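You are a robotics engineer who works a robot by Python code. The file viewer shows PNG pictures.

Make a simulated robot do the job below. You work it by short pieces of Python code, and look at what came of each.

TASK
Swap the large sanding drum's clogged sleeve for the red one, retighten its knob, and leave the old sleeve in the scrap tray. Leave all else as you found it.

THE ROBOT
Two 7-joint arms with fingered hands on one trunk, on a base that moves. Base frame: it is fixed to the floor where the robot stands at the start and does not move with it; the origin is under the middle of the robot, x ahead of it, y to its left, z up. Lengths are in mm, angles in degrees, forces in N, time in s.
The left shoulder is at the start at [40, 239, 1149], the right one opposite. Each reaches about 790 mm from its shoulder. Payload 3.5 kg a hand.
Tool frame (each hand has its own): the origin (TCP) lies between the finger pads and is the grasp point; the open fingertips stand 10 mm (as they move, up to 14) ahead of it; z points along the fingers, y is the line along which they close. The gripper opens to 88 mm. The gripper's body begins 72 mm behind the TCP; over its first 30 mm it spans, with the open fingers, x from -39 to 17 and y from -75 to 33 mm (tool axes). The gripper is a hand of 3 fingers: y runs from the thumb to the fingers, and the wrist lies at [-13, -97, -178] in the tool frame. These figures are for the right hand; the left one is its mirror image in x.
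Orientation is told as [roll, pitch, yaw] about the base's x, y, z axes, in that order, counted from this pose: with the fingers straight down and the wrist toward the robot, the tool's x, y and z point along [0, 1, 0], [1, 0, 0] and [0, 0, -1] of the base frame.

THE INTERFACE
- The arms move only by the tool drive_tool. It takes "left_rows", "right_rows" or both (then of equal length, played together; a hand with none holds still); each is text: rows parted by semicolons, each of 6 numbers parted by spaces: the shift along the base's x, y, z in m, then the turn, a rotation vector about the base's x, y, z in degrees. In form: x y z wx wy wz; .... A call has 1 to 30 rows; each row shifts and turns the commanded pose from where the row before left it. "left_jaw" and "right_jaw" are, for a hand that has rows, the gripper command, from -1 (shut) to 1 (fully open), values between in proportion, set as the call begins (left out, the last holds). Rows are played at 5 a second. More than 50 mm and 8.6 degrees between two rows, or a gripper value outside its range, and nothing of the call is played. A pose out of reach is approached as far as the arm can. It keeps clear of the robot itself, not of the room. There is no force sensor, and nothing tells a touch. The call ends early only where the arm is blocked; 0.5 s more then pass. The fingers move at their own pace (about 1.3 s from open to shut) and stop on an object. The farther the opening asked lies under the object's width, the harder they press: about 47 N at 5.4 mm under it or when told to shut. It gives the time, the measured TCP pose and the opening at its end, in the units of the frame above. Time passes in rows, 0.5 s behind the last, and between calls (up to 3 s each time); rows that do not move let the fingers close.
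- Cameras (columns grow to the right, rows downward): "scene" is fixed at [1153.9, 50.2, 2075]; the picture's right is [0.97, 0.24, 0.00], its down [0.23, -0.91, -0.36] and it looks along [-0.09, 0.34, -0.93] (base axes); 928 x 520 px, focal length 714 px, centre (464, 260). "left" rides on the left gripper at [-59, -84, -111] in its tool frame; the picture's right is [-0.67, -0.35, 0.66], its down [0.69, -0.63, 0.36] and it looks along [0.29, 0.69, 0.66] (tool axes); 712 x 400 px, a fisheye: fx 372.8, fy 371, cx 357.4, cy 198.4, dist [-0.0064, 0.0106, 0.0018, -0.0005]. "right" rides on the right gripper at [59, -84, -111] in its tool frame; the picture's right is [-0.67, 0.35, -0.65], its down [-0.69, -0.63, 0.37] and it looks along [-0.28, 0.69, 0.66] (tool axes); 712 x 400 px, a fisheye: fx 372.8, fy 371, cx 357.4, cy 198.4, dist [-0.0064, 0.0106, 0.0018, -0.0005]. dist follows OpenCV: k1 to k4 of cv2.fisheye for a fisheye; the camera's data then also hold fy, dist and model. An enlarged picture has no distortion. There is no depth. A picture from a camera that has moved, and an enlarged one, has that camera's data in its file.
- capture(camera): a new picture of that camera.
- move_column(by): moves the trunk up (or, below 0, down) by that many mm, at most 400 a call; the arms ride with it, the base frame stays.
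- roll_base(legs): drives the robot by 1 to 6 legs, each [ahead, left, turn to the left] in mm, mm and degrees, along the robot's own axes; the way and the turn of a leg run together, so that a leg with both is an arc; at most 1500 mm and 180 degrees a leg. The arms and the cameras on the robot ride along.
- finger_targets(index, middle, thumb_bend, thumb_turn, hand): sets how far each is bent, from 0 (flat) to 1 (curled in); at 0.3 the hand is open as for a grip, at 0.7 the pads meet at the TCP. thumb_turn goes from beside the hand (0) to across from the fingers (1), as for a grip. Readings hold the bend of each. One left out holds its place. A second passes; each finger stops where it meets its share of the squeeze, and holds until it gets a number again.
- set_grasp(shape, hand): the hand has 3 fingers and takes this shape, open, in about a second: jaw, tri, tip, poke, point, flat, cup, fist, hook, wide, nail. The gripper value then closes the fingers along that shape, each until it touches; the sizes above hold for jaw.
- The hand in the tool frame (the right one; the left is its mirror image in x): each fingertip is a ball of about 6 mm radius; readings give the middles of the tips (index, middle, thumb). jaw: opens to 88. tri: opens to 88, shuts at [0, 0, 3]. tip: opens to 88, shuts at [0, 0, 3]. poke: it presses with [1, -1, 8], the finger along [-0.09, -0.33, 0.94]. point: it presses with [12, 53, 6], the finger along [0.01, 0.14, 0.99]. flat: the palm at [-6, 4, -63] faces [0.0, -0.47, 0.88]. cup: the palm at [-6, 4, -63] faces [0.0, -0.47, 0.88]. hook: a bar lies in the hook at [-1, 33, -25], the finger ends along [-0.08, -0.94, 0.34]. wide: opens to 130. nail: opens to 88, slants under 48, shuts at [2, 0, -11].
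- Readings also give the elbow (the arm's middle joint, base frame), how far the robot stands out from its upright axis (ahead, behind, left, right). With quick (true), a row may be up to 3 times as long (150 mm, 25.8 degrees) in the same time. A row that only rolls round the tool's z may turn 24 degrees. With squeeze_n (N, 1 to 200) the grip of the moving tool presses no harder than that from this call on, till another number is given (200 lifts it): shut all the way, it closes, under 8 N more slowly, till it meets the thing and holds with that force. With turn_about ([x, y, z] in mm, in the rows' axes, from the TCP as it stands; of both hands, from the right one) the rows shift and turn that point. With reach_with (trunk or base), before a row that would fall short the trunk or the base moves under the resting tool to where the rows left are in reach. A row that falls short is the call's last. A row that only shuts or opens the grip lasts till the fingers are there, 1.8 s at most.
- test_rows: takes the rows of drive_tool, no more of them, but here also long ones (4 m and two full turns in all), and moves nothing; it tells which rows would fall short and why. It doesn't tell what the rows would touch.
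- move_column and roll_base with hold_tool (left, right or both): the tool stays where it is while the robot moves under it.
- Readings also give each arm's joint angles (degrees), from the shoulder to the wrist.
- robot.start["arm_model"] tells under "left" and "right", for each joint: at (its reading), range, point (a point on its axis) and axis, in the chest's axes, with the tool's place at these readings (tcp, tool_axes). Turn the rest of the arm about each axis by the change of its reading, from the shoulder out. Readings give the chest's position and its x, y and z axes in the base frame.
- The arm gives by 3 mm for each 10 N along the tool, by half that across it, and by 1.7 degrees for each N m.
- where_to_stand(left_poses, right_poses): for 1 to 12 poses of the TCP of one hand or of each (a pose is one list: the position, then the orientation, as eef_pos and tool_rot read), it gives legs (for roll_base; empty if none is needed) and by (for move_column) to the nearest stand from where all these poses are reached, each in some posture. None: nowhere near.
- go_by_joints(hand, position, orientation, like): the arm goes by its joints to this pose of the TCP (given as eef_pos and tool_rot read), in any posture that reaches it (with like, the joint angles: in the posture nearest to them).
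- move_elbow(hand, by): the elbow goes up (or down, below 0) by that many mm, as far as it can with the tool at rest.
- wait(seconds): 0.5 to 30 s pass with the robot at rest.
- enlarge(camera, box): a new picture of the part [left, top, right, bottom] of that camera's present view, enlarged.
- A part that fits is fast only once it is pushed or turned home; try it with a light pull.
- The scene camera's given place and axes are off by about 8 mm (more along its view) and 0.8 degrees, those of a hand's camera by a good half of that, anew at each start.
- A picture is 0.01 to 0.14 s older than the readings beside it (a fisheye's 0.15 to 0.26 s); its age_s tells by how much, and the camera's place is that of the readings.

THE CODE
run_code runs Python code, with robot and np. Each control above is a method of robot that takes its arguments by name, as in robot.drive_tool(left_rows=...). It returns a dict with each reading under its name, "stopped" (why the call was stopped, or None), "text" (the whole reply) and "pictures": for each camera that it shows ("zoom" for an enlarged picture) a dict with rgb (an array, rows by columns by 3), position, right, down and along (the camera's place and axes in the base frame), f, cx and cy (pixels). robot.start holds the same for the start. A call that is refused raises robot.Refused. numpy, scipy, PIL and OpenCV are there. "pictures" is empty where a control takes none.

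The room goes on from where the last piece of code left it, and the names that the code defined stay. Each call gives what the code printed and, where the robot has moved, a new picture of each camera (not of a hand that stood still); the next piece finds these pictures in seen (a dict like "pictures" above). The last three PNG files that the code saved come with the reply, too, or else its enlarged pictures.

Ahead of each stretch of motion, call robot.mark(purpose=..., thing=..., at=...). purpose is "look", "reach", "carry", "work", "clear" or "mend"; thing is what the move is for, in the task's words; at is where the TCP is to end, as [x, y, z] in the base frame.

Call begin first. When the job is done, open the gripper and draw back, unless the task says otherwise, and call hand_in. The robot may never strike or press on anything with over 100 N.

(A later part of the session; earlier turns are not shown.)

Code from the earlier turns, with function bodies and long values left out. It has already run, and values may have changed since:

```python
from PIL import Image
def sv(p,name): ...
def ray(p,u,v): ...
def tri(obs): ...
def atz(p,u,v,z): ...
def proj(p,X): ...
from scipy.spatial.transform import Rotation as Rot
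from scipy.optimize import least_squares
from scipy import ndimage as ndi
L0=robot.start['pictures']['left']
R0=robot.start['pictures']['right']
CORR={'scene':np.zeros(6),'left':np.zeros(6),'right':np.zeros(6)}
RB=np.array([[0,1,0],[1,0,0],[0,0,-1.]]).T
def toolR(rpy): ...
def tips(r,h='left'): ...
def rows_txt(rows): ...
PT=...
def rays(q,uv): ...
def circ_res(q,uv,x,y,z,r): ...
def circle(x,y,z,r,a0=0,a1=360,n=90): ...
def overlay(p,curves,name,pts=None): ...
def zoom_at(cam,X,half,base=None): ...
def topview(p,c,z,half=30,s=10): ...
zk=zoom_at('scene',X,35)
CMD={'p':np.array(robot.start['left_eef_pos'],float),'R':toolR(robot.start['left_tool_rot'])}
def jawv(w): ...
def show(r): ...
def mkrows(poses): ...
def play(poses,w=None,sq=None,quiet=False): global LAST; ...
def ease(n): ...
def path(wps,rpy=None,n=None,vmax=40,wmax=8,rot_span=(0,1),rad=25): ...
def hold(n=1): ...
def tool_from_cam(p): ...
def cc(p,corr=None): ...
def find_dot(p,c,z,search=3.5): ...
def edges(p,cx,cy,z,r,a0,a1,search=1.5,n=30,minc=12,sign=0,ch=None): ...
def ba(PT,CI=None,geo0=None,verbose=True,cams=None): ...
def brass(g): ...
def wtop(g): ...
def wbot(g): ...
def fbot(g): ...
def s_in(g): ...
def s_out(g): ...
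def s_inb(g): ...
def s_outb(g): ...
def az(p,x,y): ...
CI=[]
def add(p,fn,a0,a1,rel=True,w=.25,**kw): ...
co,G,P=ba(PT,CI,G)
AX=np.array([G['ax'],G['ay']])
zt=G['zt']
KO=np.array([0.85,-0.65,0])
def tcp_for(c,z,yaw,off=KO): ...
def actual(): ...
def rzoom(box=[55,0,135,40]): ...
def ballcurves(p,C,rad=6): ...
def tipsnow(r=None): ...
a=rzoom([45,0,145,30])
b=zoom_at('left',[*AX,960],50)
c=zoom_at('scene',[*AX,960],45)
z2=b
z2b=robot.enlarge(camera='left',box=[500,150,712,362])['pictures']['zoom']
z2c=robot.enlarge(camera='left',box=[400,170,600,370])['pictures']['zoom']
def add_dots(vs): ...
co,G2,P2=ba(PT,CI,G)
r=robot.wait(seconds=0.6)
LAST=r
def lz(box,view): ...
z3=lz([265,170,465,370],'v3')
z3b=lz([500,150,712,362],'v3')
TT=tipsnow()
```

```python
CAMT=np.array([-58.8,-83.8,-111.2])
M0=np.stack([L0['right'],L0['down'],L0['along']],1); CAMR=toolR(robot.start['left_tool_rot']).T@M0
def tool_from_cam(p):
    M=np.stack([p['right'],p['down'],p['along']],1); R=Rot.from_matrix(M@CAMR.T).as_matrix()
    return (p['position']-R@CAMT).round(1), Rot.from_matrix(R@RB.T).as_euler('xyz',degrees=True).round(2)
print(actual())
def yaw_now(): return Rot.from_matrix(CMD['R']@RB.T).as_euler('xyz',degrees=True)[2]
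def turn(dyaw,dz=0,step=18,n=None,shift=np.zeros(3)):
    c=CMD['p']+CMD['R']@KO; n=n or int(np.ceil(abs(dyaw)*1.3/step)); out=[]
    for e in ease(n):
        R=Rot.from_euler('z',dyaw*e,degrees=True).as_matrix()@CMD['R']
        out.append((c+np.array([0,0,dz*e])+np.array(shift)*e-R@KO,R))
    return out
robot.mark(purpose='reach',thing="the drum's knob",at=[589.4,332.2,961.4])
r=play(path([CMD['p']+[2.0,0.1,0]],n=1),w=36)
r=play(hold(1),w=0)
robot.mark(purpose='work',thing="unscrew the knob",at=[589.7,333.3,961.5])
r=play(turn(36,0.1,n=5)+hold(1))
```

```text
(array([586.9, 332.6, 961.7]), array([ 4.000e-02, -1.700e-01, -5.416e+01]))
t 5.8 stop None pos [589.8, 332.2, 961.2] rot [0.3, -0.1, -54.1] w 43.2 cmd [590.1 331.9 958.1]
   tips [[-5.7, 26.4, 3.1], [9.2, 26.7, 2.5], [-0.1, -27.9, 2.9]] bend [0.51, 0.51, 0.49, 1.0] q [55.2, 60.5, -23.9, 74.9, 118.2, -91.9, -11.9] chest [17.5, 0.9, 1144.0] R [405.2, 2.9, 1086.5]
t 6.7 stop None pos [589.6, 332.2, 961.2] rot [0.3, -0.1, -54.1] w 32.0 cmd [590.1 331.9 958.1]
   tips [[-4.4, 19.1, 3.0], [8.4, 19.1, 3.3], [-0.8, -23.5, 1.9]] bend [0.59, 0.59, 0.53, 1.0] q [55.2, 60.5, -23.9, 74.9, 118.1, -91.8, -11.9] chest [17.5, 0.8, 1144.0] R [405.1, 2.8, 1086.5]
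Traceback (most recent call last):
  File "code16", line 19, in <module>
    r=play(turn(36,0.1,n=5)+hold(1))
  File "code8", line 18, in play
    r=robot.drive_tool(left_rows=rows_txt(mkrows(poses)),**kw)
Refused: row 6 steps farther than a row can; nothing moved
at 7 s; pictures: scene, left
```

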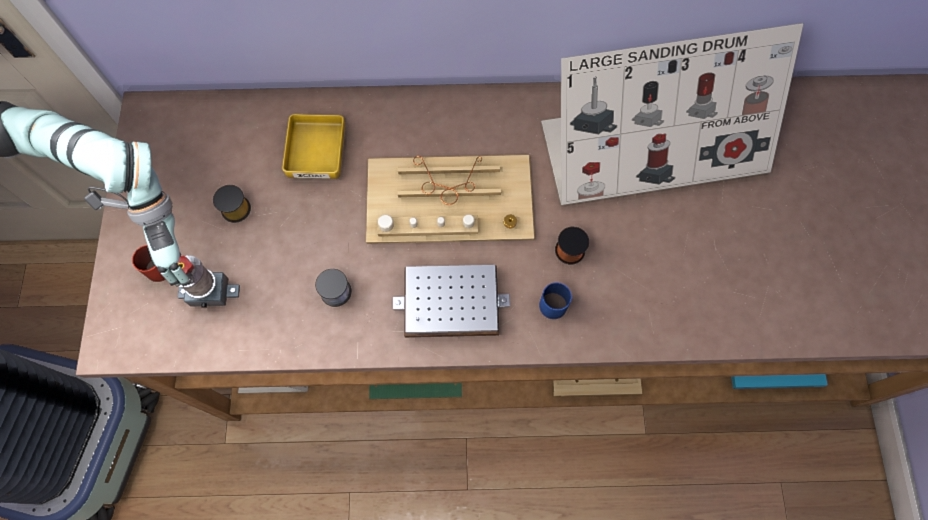

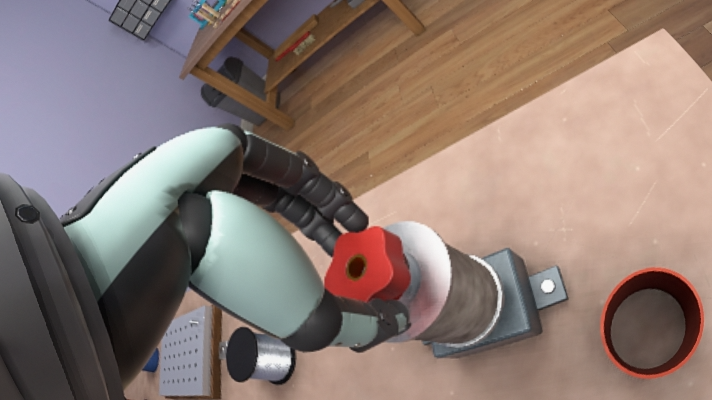

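```python
print(actual()); TT=tipsnow()
a=rzoom([45,0,145,30]); sv(a,'a.png')
b=zoom_at('left',[*AX,955],50); overlay(b,[circle(*AX,G['zk'],5.5,n=16)],'b.png')
c=zoom_at('scene',[*AX,940],55); overlay(c,[circle(*AX,G['zk'],5.5,n=16)],'c.png');
```

```text
(array([590.3, 330.6, 959.3]), array([  0.1 ,  -0.15, -54.18]))
at 7 s; pictures: a.png, b.png, c.png
```

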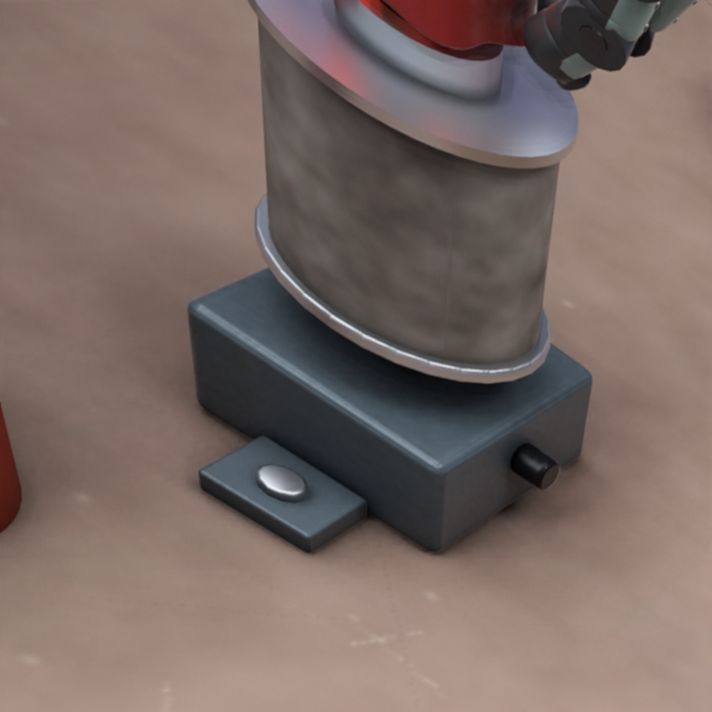

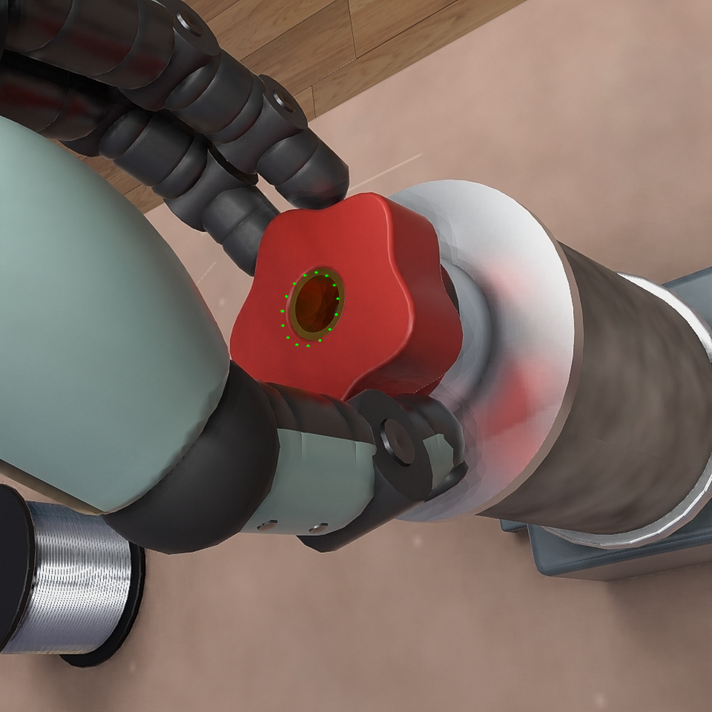

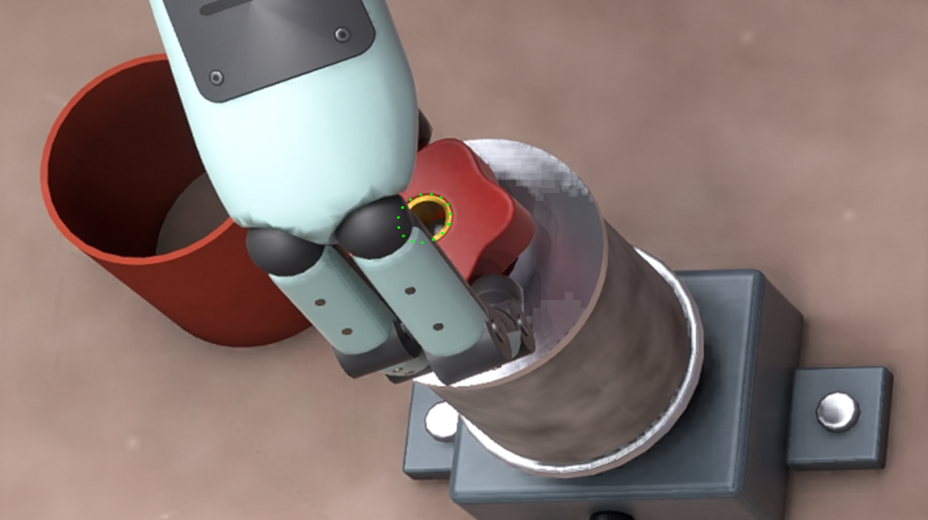

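```python
def rest(poses,n=1): return poses+[poses[-1]]*n
KO=np.array([0.6,-1.2,0])
robot.mark(purpose='work',thing="unscrew the knob",at=[589.7,333.3,961.5])
r=play(rest(turn(40,0.1,n=5)))
print(actual())
a=rzoom([45,0,145,30]); sv(a,'a.png')
b=zoom_at('left',[*AX,955],50); overlay(b,[circle(*AX,G['zk'],5.5,n=16)],'b.png')
c=zoom_at('scene',[*AX,940],55); overlay(c,[circle(*AX,G['zk'],5.5,n=16)],'c.png');
```

```text
t 8.1 stop None pos [590.6, 330.0, 960.7] rot [0.0, -0.1, -14.3] w 21.9 cmd [590.9 332.4 958.2]
   tips [[-4.9, 18.4, 2.7], [11.5, 18.3, 2.2], [-1.1, -20.3, 2.3]] bend [0.6, 0.59, 0.58, 1.0] q [52.0, 67.4, -30.0, 93.3, 89.9, -78.9, 39.0] chest [17.2, -1.0, 1144.1] R [404.6, 2.3, 1087.8]
(array([590.6, 329.5, 960.1]), array([ -0.26,  -0.18, -14.34]))
at 8 s; pictures: scene, left, a.png, b.png, c.png
```

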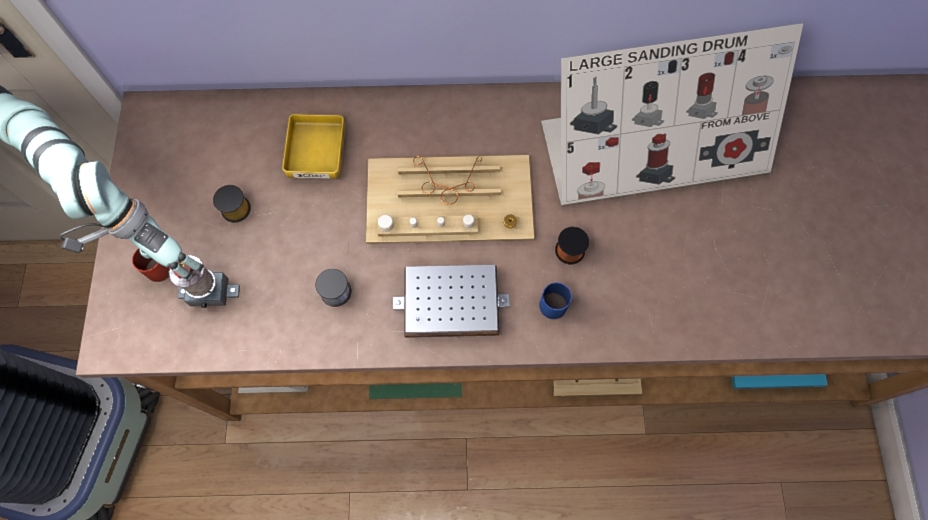

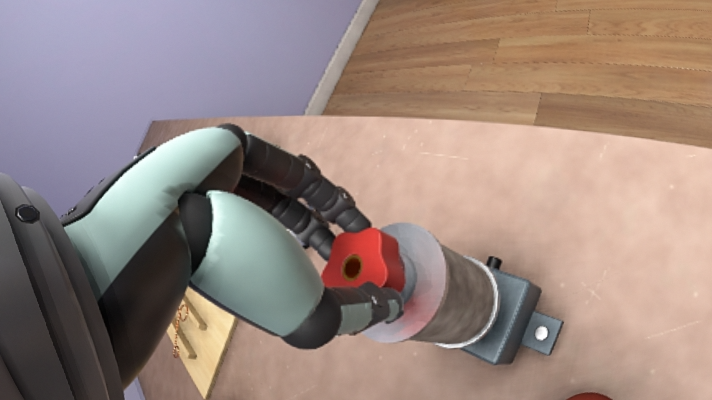

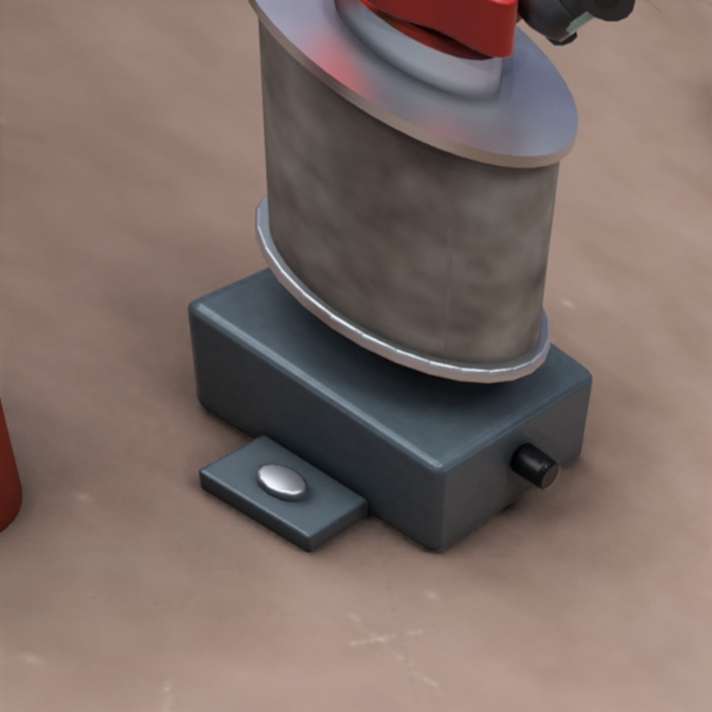

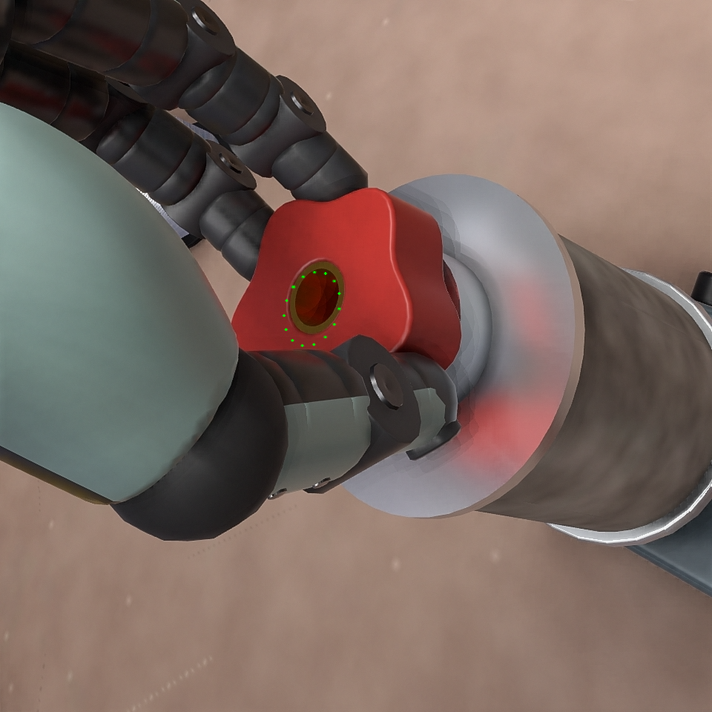

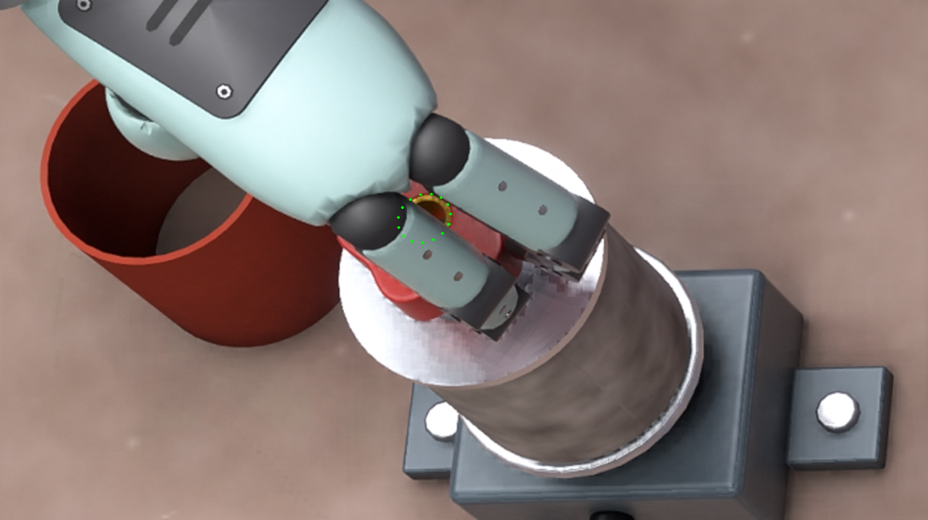

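```python
r=play(rest(turn(140,0.6,step=16)))
print(actual())
a=rzoom([45,0,145,30]); sv(a,'a.png')
b=zoom_at('left',[*AX,955],50); overlay(b,[circle(*AX,G['zk'],5.5,n=16)],'b.png')
c=zoom_at('scene',[*AX,940],55); overlay(c,[circle(*AX,G['zk'],5.5,n=16)],'c.png');
```

```text
t 12.0 stop None pos [588.7, 335.7, 961.0] rot [0.2, -0.1, 126.0] w 21.0 cmd [589.7 334.6 958.8]
   tips [[-4.5, 17.7, 2.5], [7.8, 18.2, 2.4], [-6.1, -20.5, 1.8]] bend [0.61, 0.6, 0.55, 0.97] q [83.1, 0.5, 56.6, 48.6, -18.8, -151.9, 157.0] chest [17.9, 1.1, 1148.1] R [404.8, 3.0, 1087.4]
(array([592.3, 336.7, 961.5]), array([ 1.0000e-02, -1.7000e-01,  1.2603e+02]))
at 12 s; pictures: scene, left, a.png, b.png, c.png
```

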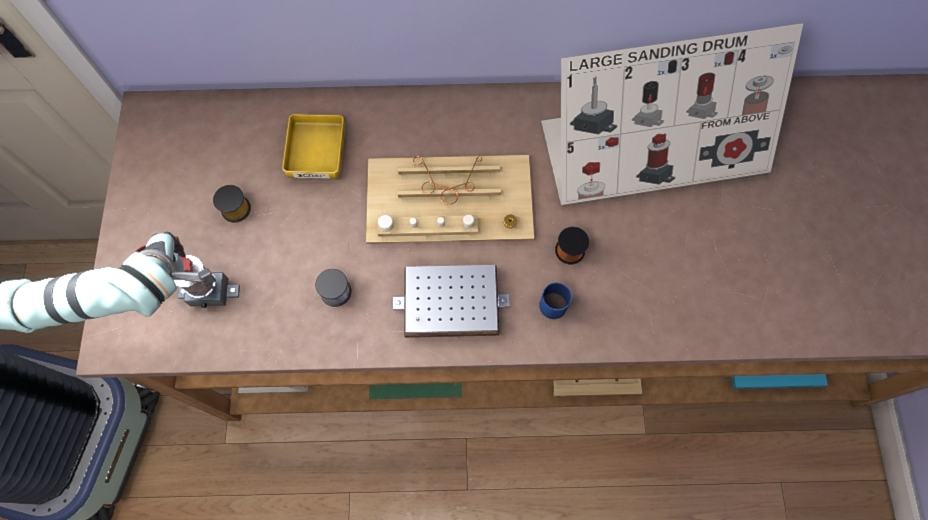

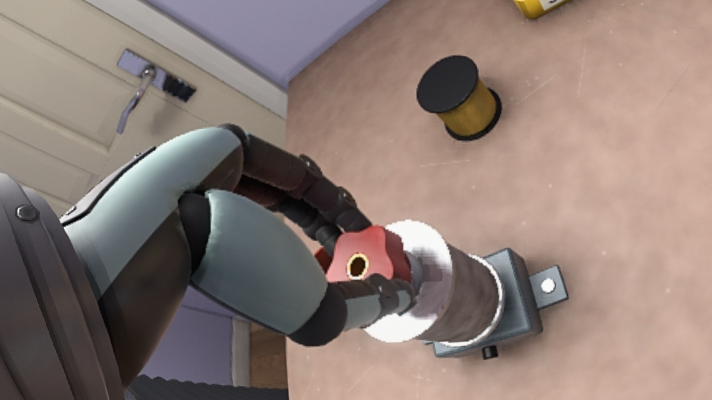

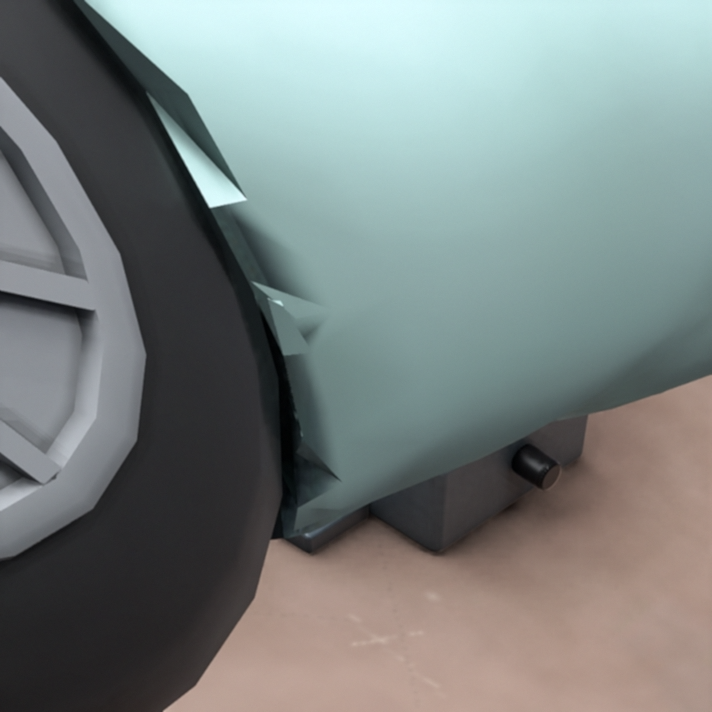

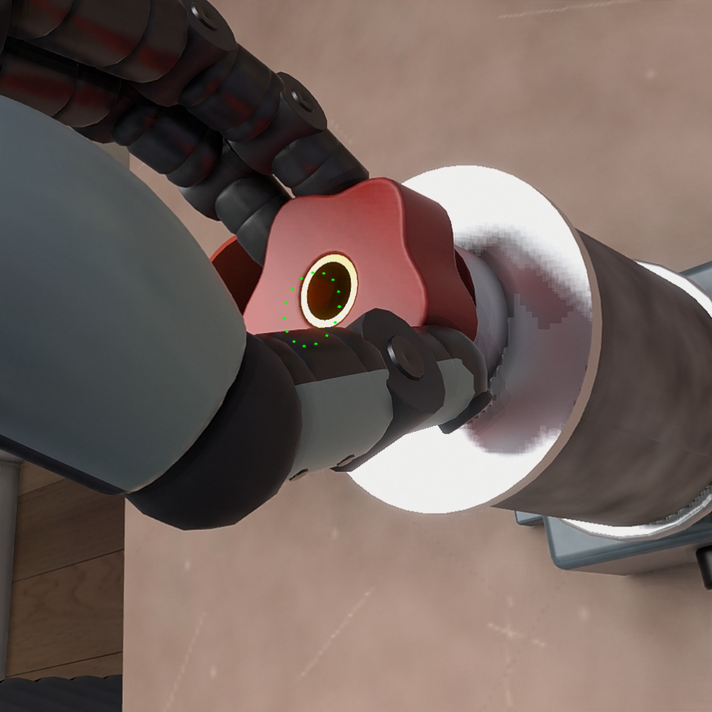

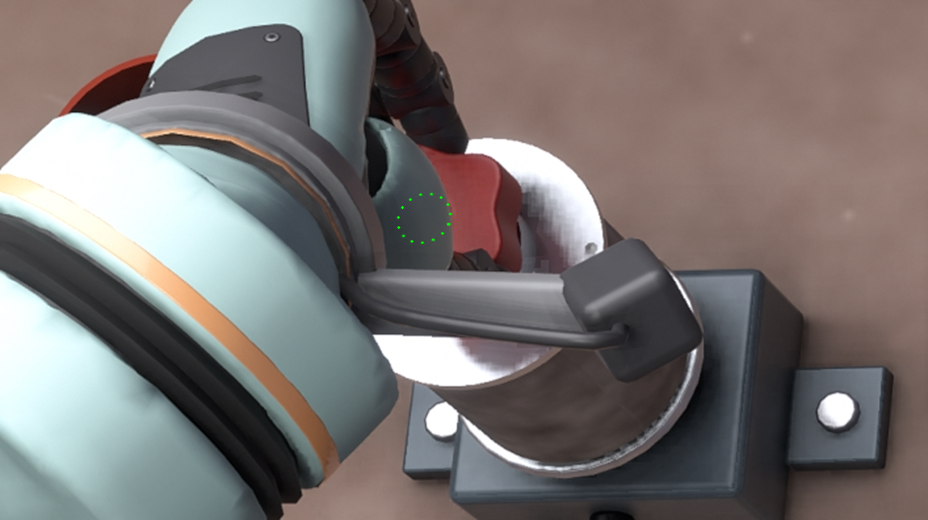

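```python
robot.mark(purpose='reach',thing="the knob, for the next turn",at=[589.7,333.3,962])
r=play(hold(1),w=54,quiet=True)
r=play(rest(turn(-216,0.,step=22)))
print(actual())
a=rzoom([45,0,145,30]); sv(a,'a.png')
b=zoom_at('left',[*AX,955],50); overlay(b,[circle(*AX,G['zk'],5.5,n=16)],'b.png')
c=zoom_at('scene',[*AX,950],40); overlay(c,[circle(*AX,G['zk'],5.5,n=16),circle(*wtop(G))],'c.png');
```

```text
t 17.8 stop None pos [588.2, 333.2, 960.8] rot [0.1, -0.2, -90.1] w 54.8 cmd [589.3 332.1 958.8]
   tips [[-5.4, 33.1, 4.4], [8.7, 32.9, 2.8], [-0.7, -34.4, 1.8]] bend [0.45, 0.45, 0.45, 0.99] q [65.4, 39.7, 2.0, 48.1, 126.6, -145.7, -25.3] chest [17.2, 1.8, 1146.8] R [405.9, 3.6, 1087.4]
(array([588.2, 332.7, 961.5]), array([ -0.2 ,  -0.26, -90.02]))
at 18 s; pictures: scene, left, a.png, b.png, c.png
```

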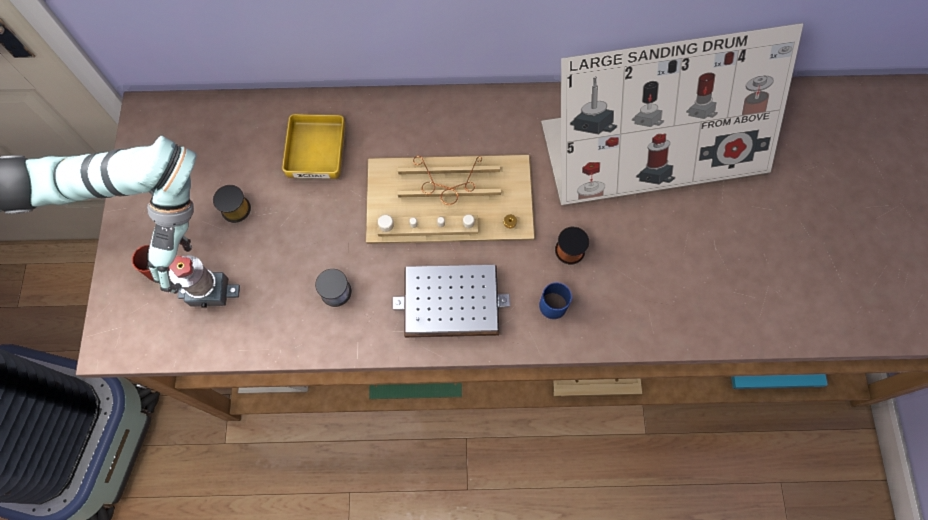

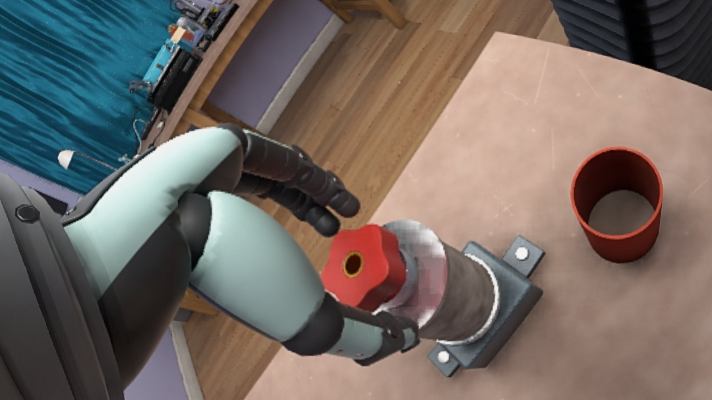

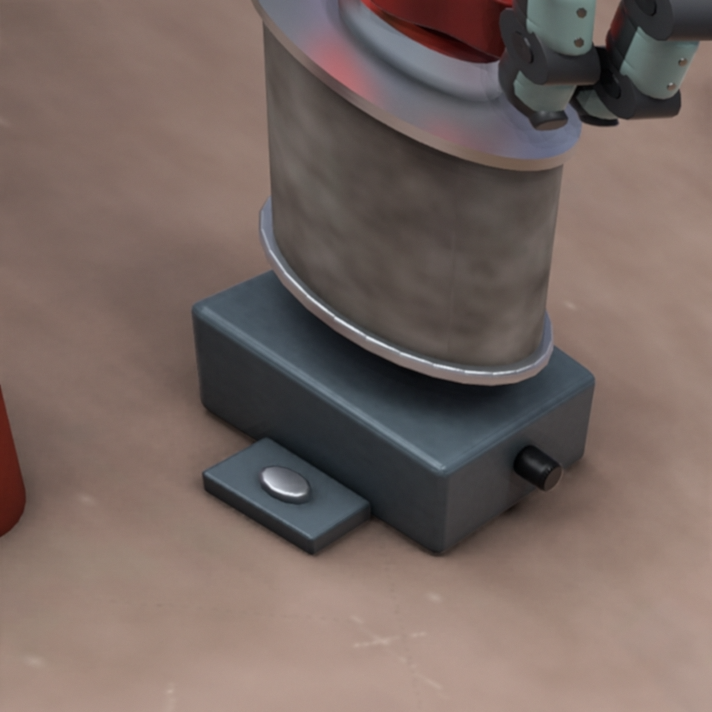

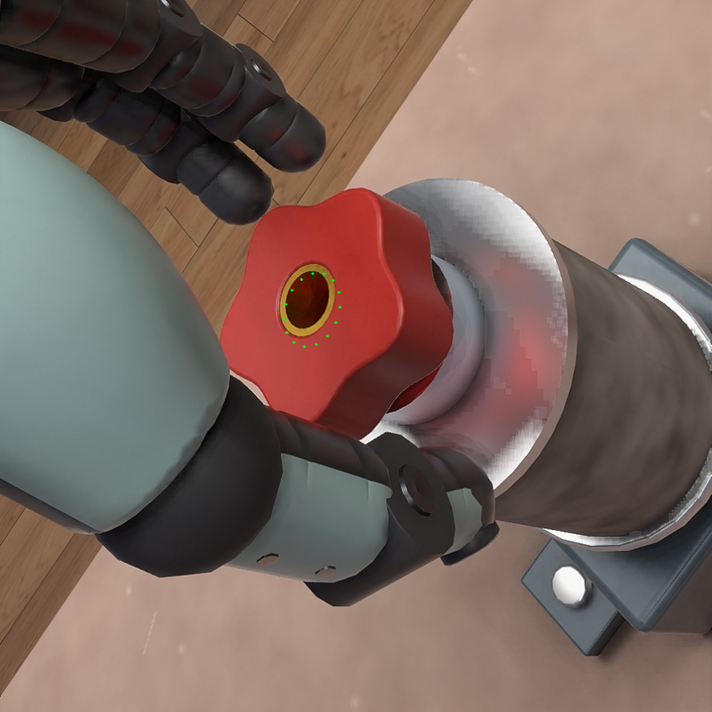

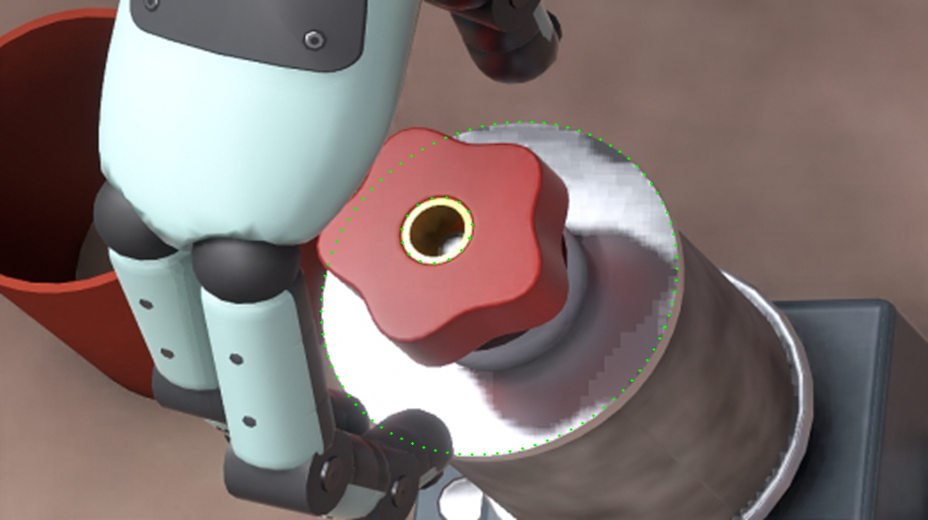

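```python
def fit_circle(p,e,c0,free):
    c0=np.array(c0,float); q=cc(p)
    def f(x):
        c=c0.copy(); c[free]=x; return circ_res(q,e,*c)
    s=least_squares(f,c0[free],loss='soft_l1',f_scale=.15); c=c0.copy(); c[free]=s.x
    return c,float(np.sqrt(np.mean(f(s.x)**2)))
def knob_state(p,z0,save=None):
    c=np.array([*AX,z0,5.4])
    for s in (1.2,.6):
        e=edges(p,*c,0,350,search=s,n=48,ch=[0,-1,0]); c,rms=fit_circle(p,e,c,[0,1,3])
    # split offset into height along the line of sight and sideways error
    q=cc(p); d=np.array([*c[:3]])-q['position']; h=d[:2]/d[2]
    dz=(h@(AX-c[:2]))/(h@h); z=c[2]+dz; side=np.linalg.norm(c[:2]+h*dz-AX)
    tv=topview(p,c[:2]+h*dz,z,24,8).astype(float)
    a=np.radians(np.arange(0,360,2)); rr=np.arange(13,20.5,.1)
    red=tv[...,0]
    pr=ndi.map_coordinates(red,[192-8*rr[None]*np.sin(a)[:,None],192+8*rr[None]*np.cos(a)[:,None]],order=1)
    gr=np.abs(ndi.gaussian_filter1d(np.stack([ndi.map_coordinates(tv[...,k],[192-8*rr[None]*np.sin(a)[:,None],192+8*rr[None]*np.cos(a)[:,None]],order=1) for k in range(3)]),2,axis=2,order=1)).sum(0)
    gr=np.minimum(gr,8)
    sc=[ndi.map_coordinates(gr,[np.arange(180),(16.45+1.85*np.cos(5*(a-np.radians(t)))-13)*10],order=1).sum() for t in range(72)]
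    if save: Image.fromarray(tv.astype(np.uint8)).save(save)
    return round(z,2),int(np.argmax(sc)),round(side,2),round(c[3],2),round(rms,2)
print(knob_state(zk,G['zk'])); print(knob_state(c,G['zk']+.5,'a.png'))
```

```text
(np.float64(963.28), 19, np.float64(0.0), np.float64(5.45), 0.01)
(np.float64(964.01), 59, np.float64(0.07), np.float64(5.45), 0.01)
at 18 s; pictures: a.png
```

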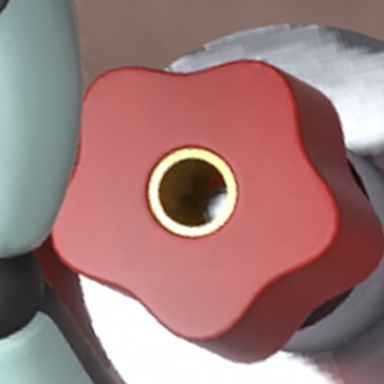

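```python
def cam_from_reading(p,r=None):
    r=r or LAST; R=toolR(r['left_tool_rot']); q=dict(p); q.pop('_M',None); q.pop('view',None)
    q['position']=np.array(r['left_eef_pos'])+R@CAMT; q['right'],q['down'],q['along']=(R@CAMR).T; q['cam']='left'
    return q
def lview(X,half):
    base=robot.capture(camera='left')['pictures']['left']; q=cc(cam_from_reading(base))
    X=np.array(X,float); d=X-q['position']; d/=np.linalg.norm(d)
    e1=np.cross(d,q['down']); e1/=np.linalg.norm(e1); e2=np.cross(d,e1)
    uv=proj(q,[X+half*(a*e1+b*e2) for a,b in((1,0),(-1,0),(0,1),(0,-1))])
    box=[int(max(0,uv[:,0].min())),int(max(0,uv[:,1].min())),int(min(712,uv[:,0].max()+1)),int(min(400,uv[:,1].max()+1))]
    return cam_from_reading(robot.enlarge(camera='left',box=box)['pictures']['zoom'])
def knob_left(zk0,p=None,save=None):
    p=p or lview([*AX,950],45); q=cc(p); a=az(p,*AX)
    w=np.array([*AX,G['zw'],G['rw']]); k=np.array([*AX,zk0,5.45])
    for s in (2.5,1.0,.5):
        ek=edges(p,*k,0,350,search=min(s,1.6) if s>1 else s*.7,n=48,ch=[.3,-1,0]) if s<2 else None
        if ek is None:
            # coarse: centroid of the dark bore
            uv=proj(q,k[:3])[0]; im=p['rgb'].astype(float); yy,xx=np.mgrid[:im.shape[0],:im.shape[1]]
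            sc=q['f']/np.linalg.norm(k[:3]-q['position'])
            m=(np.hypot(xx-uv[0],yy-uv[1])<9*sc)&(im[...,2]<.30*im[...,0]+3)&((im[...,1]>.42*im[...,0])|(im[...,0]<110))&(im[...,2]<28)
            lab,n=ndi.label(ndi.binary_fill_holes(ndi.binary_closing(m,iterations=2)))
            if n:
                big=lab==(np.argmax(np.bincount(lab.ravel())[1:])+1); k[:2]=atz(q,xx[big].mean(),yy[big].mean(),k[2])[:2]
            w[:2]=k[:2]
        else: k,rk=fit_circle(p,ek,k,[0,1])
        ew=np.vstack([e for e in (edges(p,*w,a+a0,a+a1,search=s,n=n) for a0,a1,n in((-130,-88,20),(88,130,20))) if len(e)]+[edges(p,*w,a-50,a+50,search=min(s,.9),n=20)]*(s<2))
        w,rw=fit_circle(p,ew,w,[0,1])
    def f(x): return np.r_[circ_res(q,ew,x[0],x[1],x[2],G['rw']),circ_res(q,ek,x[0],x[1],x[2]+x[3],5.45)]
    s=least_squares(f,[w[0],w[1],w[2],zk0-G['zw']],loss='cauchy',f_scale=.1)
    if save: overlay(p,[circle(*s.x[:3],G['rw']),circle(s.x[0],s.x[1],s.x[2]+s.x[3],5.45,n=16)],save,np.vstack([ew,ek]))
    return dict(knob=round(G['zw']+s.x[3],2),washer=s.x[:3].round(1),med=round(float(np.median(np.abs(f(s.x)))),2))
print(knob_left(964.9,save='a.png'))
```

```text
{'knob': np.float64(964.84), 'washer': array([589.8, 331.9, 936.5]), 'med': 0.02}
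at 18 s; pictures: a.png
```

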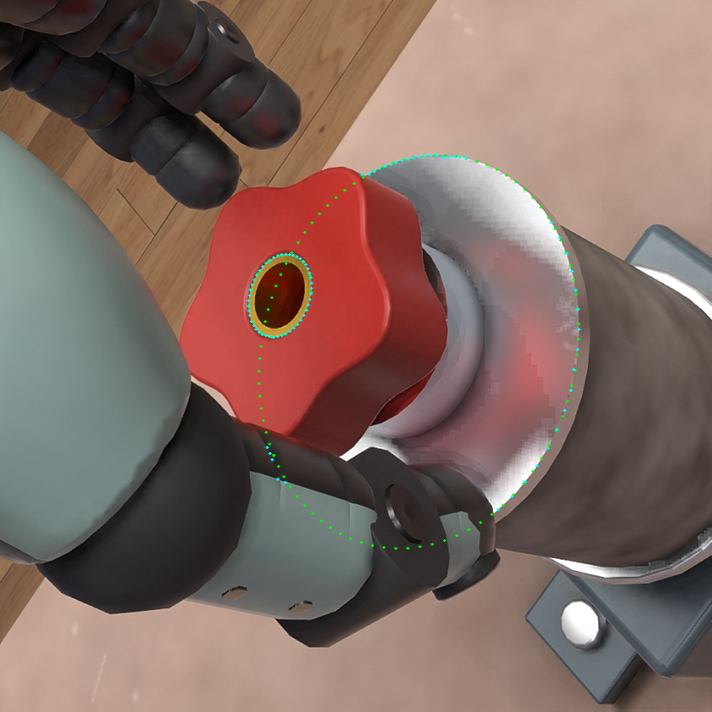

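```python
TOT=184; KO=np.array([0.5,-0.8,0])
def unscrew(to=121,sq=25,bias=1.5):
    global TOT
    robot.mark(purpose='work',thing="unscrew the knob",at=[589.7,333.3,round(float(CMD['p'][2])+3,1)])
    play(hold(1),w=0,sq=sq,quiet=True)
    d=to-yaw_now(); r=play(rest(turn(d,d/360*1.5+bias,step=22))); TOT+=d
    exp=964.2+TOT/360*1.45
    print('TOT',round(TOT),'expected',round(exp,2),knob_left(exp,save='a.png'))
def back(d=-216,bias=1.5,w=52,shift=np.zeros(3)):
    robot.mark(purpose='reach',thing="the knob, for the next turn",at=[589.7,333.3,round(float(CMD['p'][2])+3,1)])
    play(hold(1),w=w,quiet=True)
    r=play(rest(turn(d,-bias,step=23,shift=shift)))
unscrew()
```

```text
t 22.3 stop None pos [590.1, 335.0, 962.5] rot [0.2, 0.4, 121.2] w 22.8 cmd [589.8 333.8 961.2]
   tips [[-6.4, 16.8, 2.1], [8.6, 17.9, 3.4], [-3.0, -22.0, 2.5]] bend [0.6, 0.6, 0.55, 0.99] q [79.2, 0.2, 48.4, 54.0, -9.8, -155.2, 153.9] chest [19.7, 1.0, 1148.0] R [407.3, 3.0, 1086.9]
TOT 395 expected 965.79 {'knob': np.float64(965.22), 'washer': array([590.7, 334.1, 937.8]), 'med': 0.01}
at 22 s; pictures: scene, left, a.png
```

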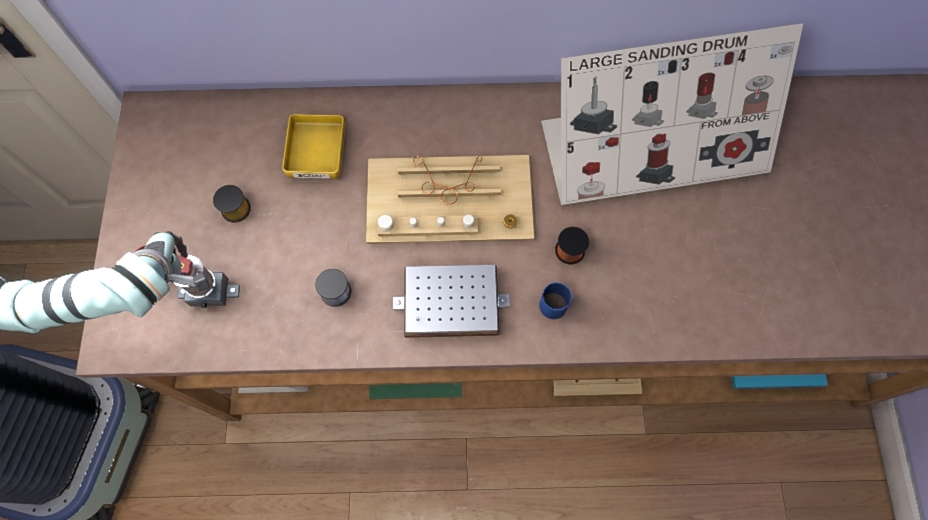

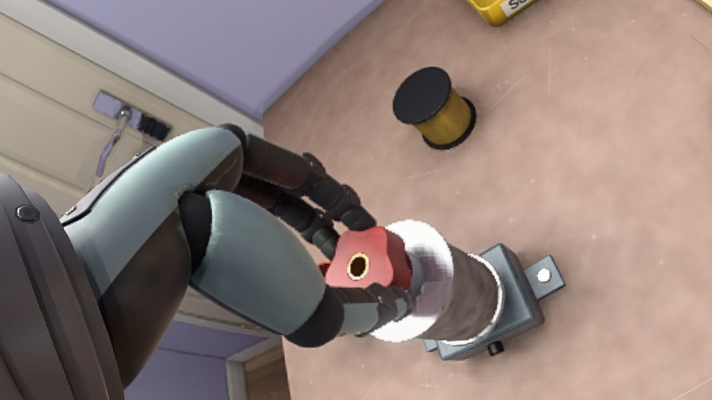

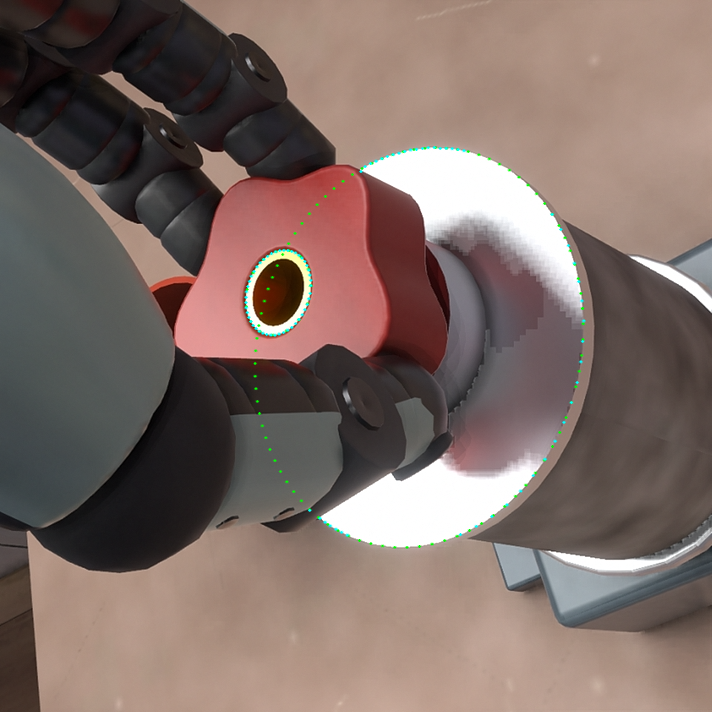

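```python
back()
c=zoom_at('scene',[*AX,950],40); print(knob_state(c,965.), knob_left(965.5)); sv(c,'b.png')
unscrew()
```

```text
t 28.2 stop None pos [588.1, 331.0, 963.5] rot [0.1, -0.1, -94.9] w 51.5 cmd [589.3 332.1 959.7]
   tips [[-5.4, 32.2, 4.0], [9.0, 31.5, 2.1], [-0.6, -32.7, 1.7]] bend [0.46, 0.47, 0.48, 0.99] q [67.7, 39.6, 0.0, 44.1, 129.6, -149.0, -27.9] chest [16.0, 1.5, 1148.3] R [404.5, 2.7, 1087.1]
(np.float64(964.7), 50, np.float64(0.06), np.float64(5.45), 0.02) {'knob': np.float64(965.63), 'washer': array([589.9, 333.2, 937.6]), 'med': 0.02}
t 33.0 stop None pos [587.5, 335.8, 964.6] rot [0.0, 0.1, 121.2] w 21.9 cmd [589.8 333.8 962.1]
   tips [[-4.2, 16.7, 3.9], [10.0, 14.9, 1.8], [-7.7, -22.1, 2.2]] bend [0.59, 0.62, 0.55, 0.96] q [78.8, 0.7, 46.9, 53.6, -7.0, -157.1, 155.9] chest [16.5, 1.6, 1148.5] R [404.6, 2.8, 1087.1]
TOT 611 expected 966.66 {'knob': np.float64(966.09), 'washer': array([589.7, 333.7, 938.2]), 'med': 0.01}
at 33 s; pictures: scene, b.png, a.png
```

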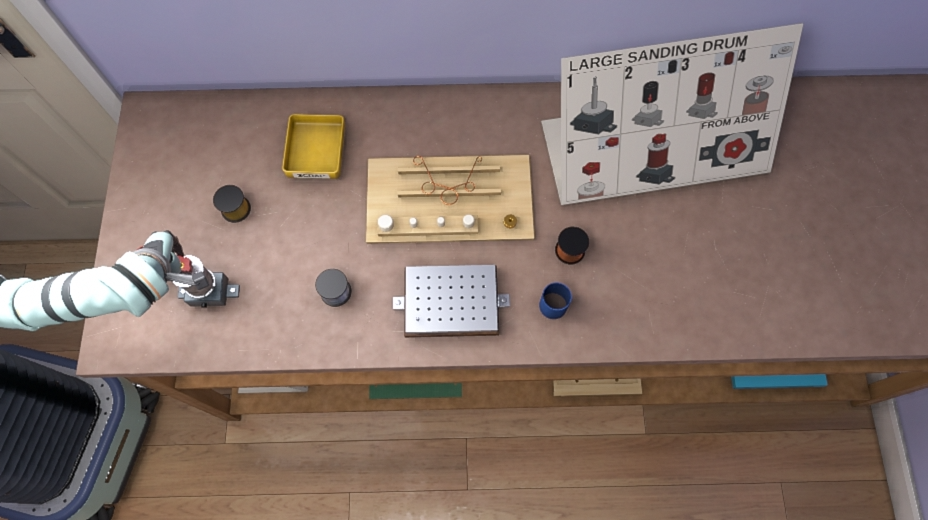

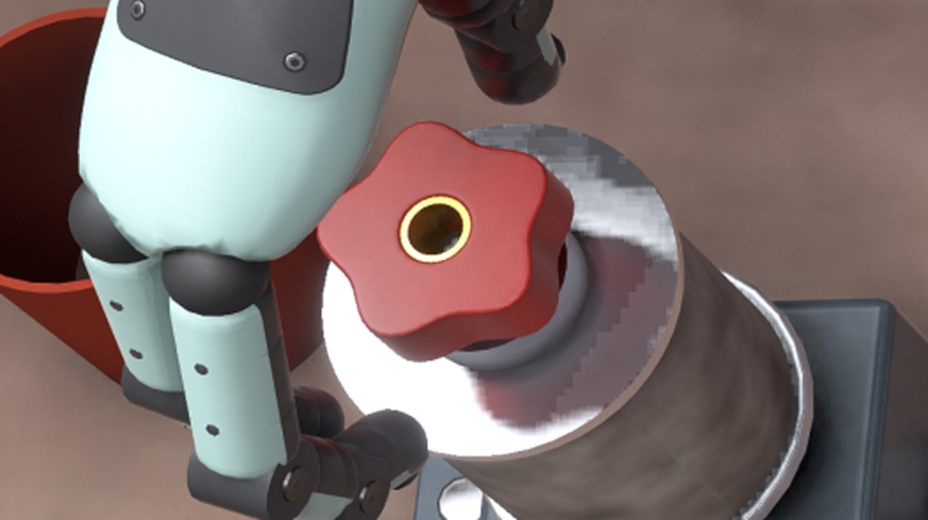

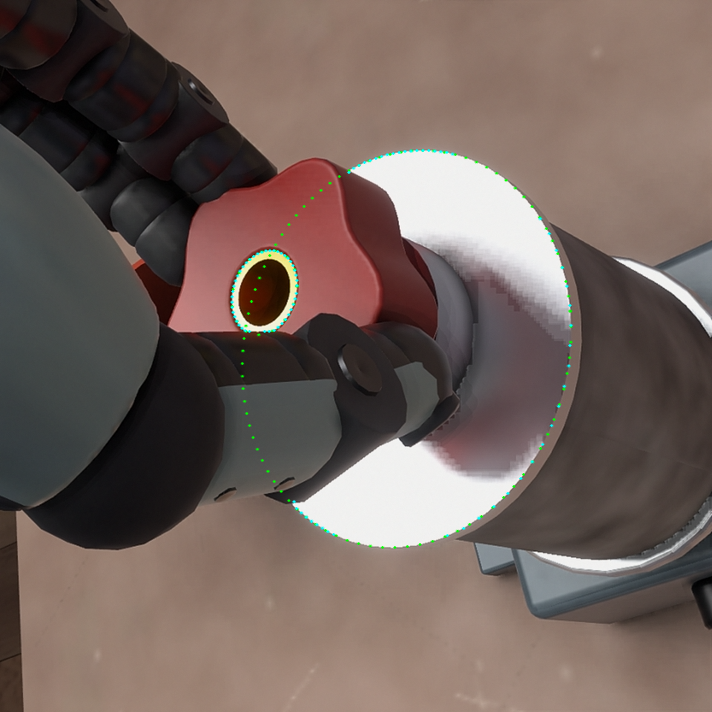

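```python
def lobe_phase(p,c):
    tv=topview(p,c[:2],c[2],24,8).astype(float)
    a=np.radians(np.arange(0,360,2)); rr=np.arange(13,20.5,.1)
    gr=np.abs(ndi.gaussian_filter1d(np.stack([ndi.map_coordinates(tv[...,k],[192-8*rr[None]*np.sin(a)[:,None],192+8*rr[None]*np.cos(a)[:,None]],order=1) for k in range(3)]),2,axis=2,order=1)).sum(0)
    gr=np.minimum(gr,8)
    sc=[ndi.map_coordinates(gr,[np.arange(180),(16.45+1.85*np.cos(5*(a-np.radians(t)))-13)*10],order=1).sum() for t in range(72)]
    return int(np.argmax(sc))
def knob_now(exp,save=None):
    p=lview([*AX,exp-15],45); k=knob_left(exp,p,save)
    k['phase']=lobe_phase(p,np.array([k['washer'][0],k['washer'][1],k['washer'][2]+k['knob']-G['zw']])); return k
k=knob_now(966.2); print(k)
def unscrew(to=119,sq=14,bias=1.5):
    global TOT,k
    robot.mark(purpose='work',thing="unscrew the knob",at=[589.7,333.3,round(float(CMD['p'][2])+3,1)])
    play(hold(1),w=0,sq=sq,quiet=True)
    d=to-yaw_now(); r=play(rest(turn(d,d/360*1.25+bias,step=22))); TOT+=d
    exp=964.0+TOT/360*1.25; k=knob_now(exp,'a.png')
    print('TOT',round(TOT),'expected',round(exp,2),k)
    return k['knob']-exp
def grip_yaw(phase,lo):
    y=phase-3
    return lo+(y-lo)%72
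y=grip_yaw(k['phase'],-103); print(y)
back(y-yaw_now())
c=zoom_at('scene',[*AX,950],40); print(knob_state(c,965.5), knob_now(966.3)); sv(c,'b.png')
unscrew()
```

```text
{'knob': np.float64(966.11), 'washer': array([589.7, 333.6, 938.3]), 'med': 0.02, 'phase': 61}
-86
t 38.7 stop None pos [589.0, 333.0, 963.3] rot [0.1, 0.1, -86.3] w 51.3 cmd [589.4 332.  960.6]
   tips [[-5.1, 31.7, 3.5], [9.5, 31.4, 3.4], [0.0, -32.7, 1.6]] bend [0.46, 0.47, 0.48, 0.99] q [63.6, 38.4, 5.6, 51.7, 123.5, -145.5, -21.4] chest [16.8, 0.5, 1148.4] R [404.5, 2.1, 1086.9]
(np.float64(965.47), 57, np.float64(0.06), np.float64(5.46), 0.02) {'knob': np.float64(966.34), 'washer': array([590.7, 332.1, 937.7]), 'med': 0.01, 'phase': 56}
t 43.4 stop None pos [591.0, 335.5, 964.4] rot [-0.4, 0.2, 119.5] w 28.4 cmd [589.9 333.8 962.8]
   tips [[-5.1, 18.4, 3.4], [9.0, 19.0, 3.2], [-0.6, -22.9, 2.0]] bend [0.59, 0.58, 0.55, 1.0] q [78.3, 0.2, 46.0, 55.3, -8.2, -155.4, 152.6] chest [18.9, 1.5, 1148.0] R [406.0, 3.9, 1086.7]
TOT 816 expected 966.83 {'knob': np.float64(966.75), 'washer': array([591.3, 334.4, 937.9]), 'med': 0.04, 'phase': 42}
at 43 s; pictures: scene, left, b.png, a.png
```

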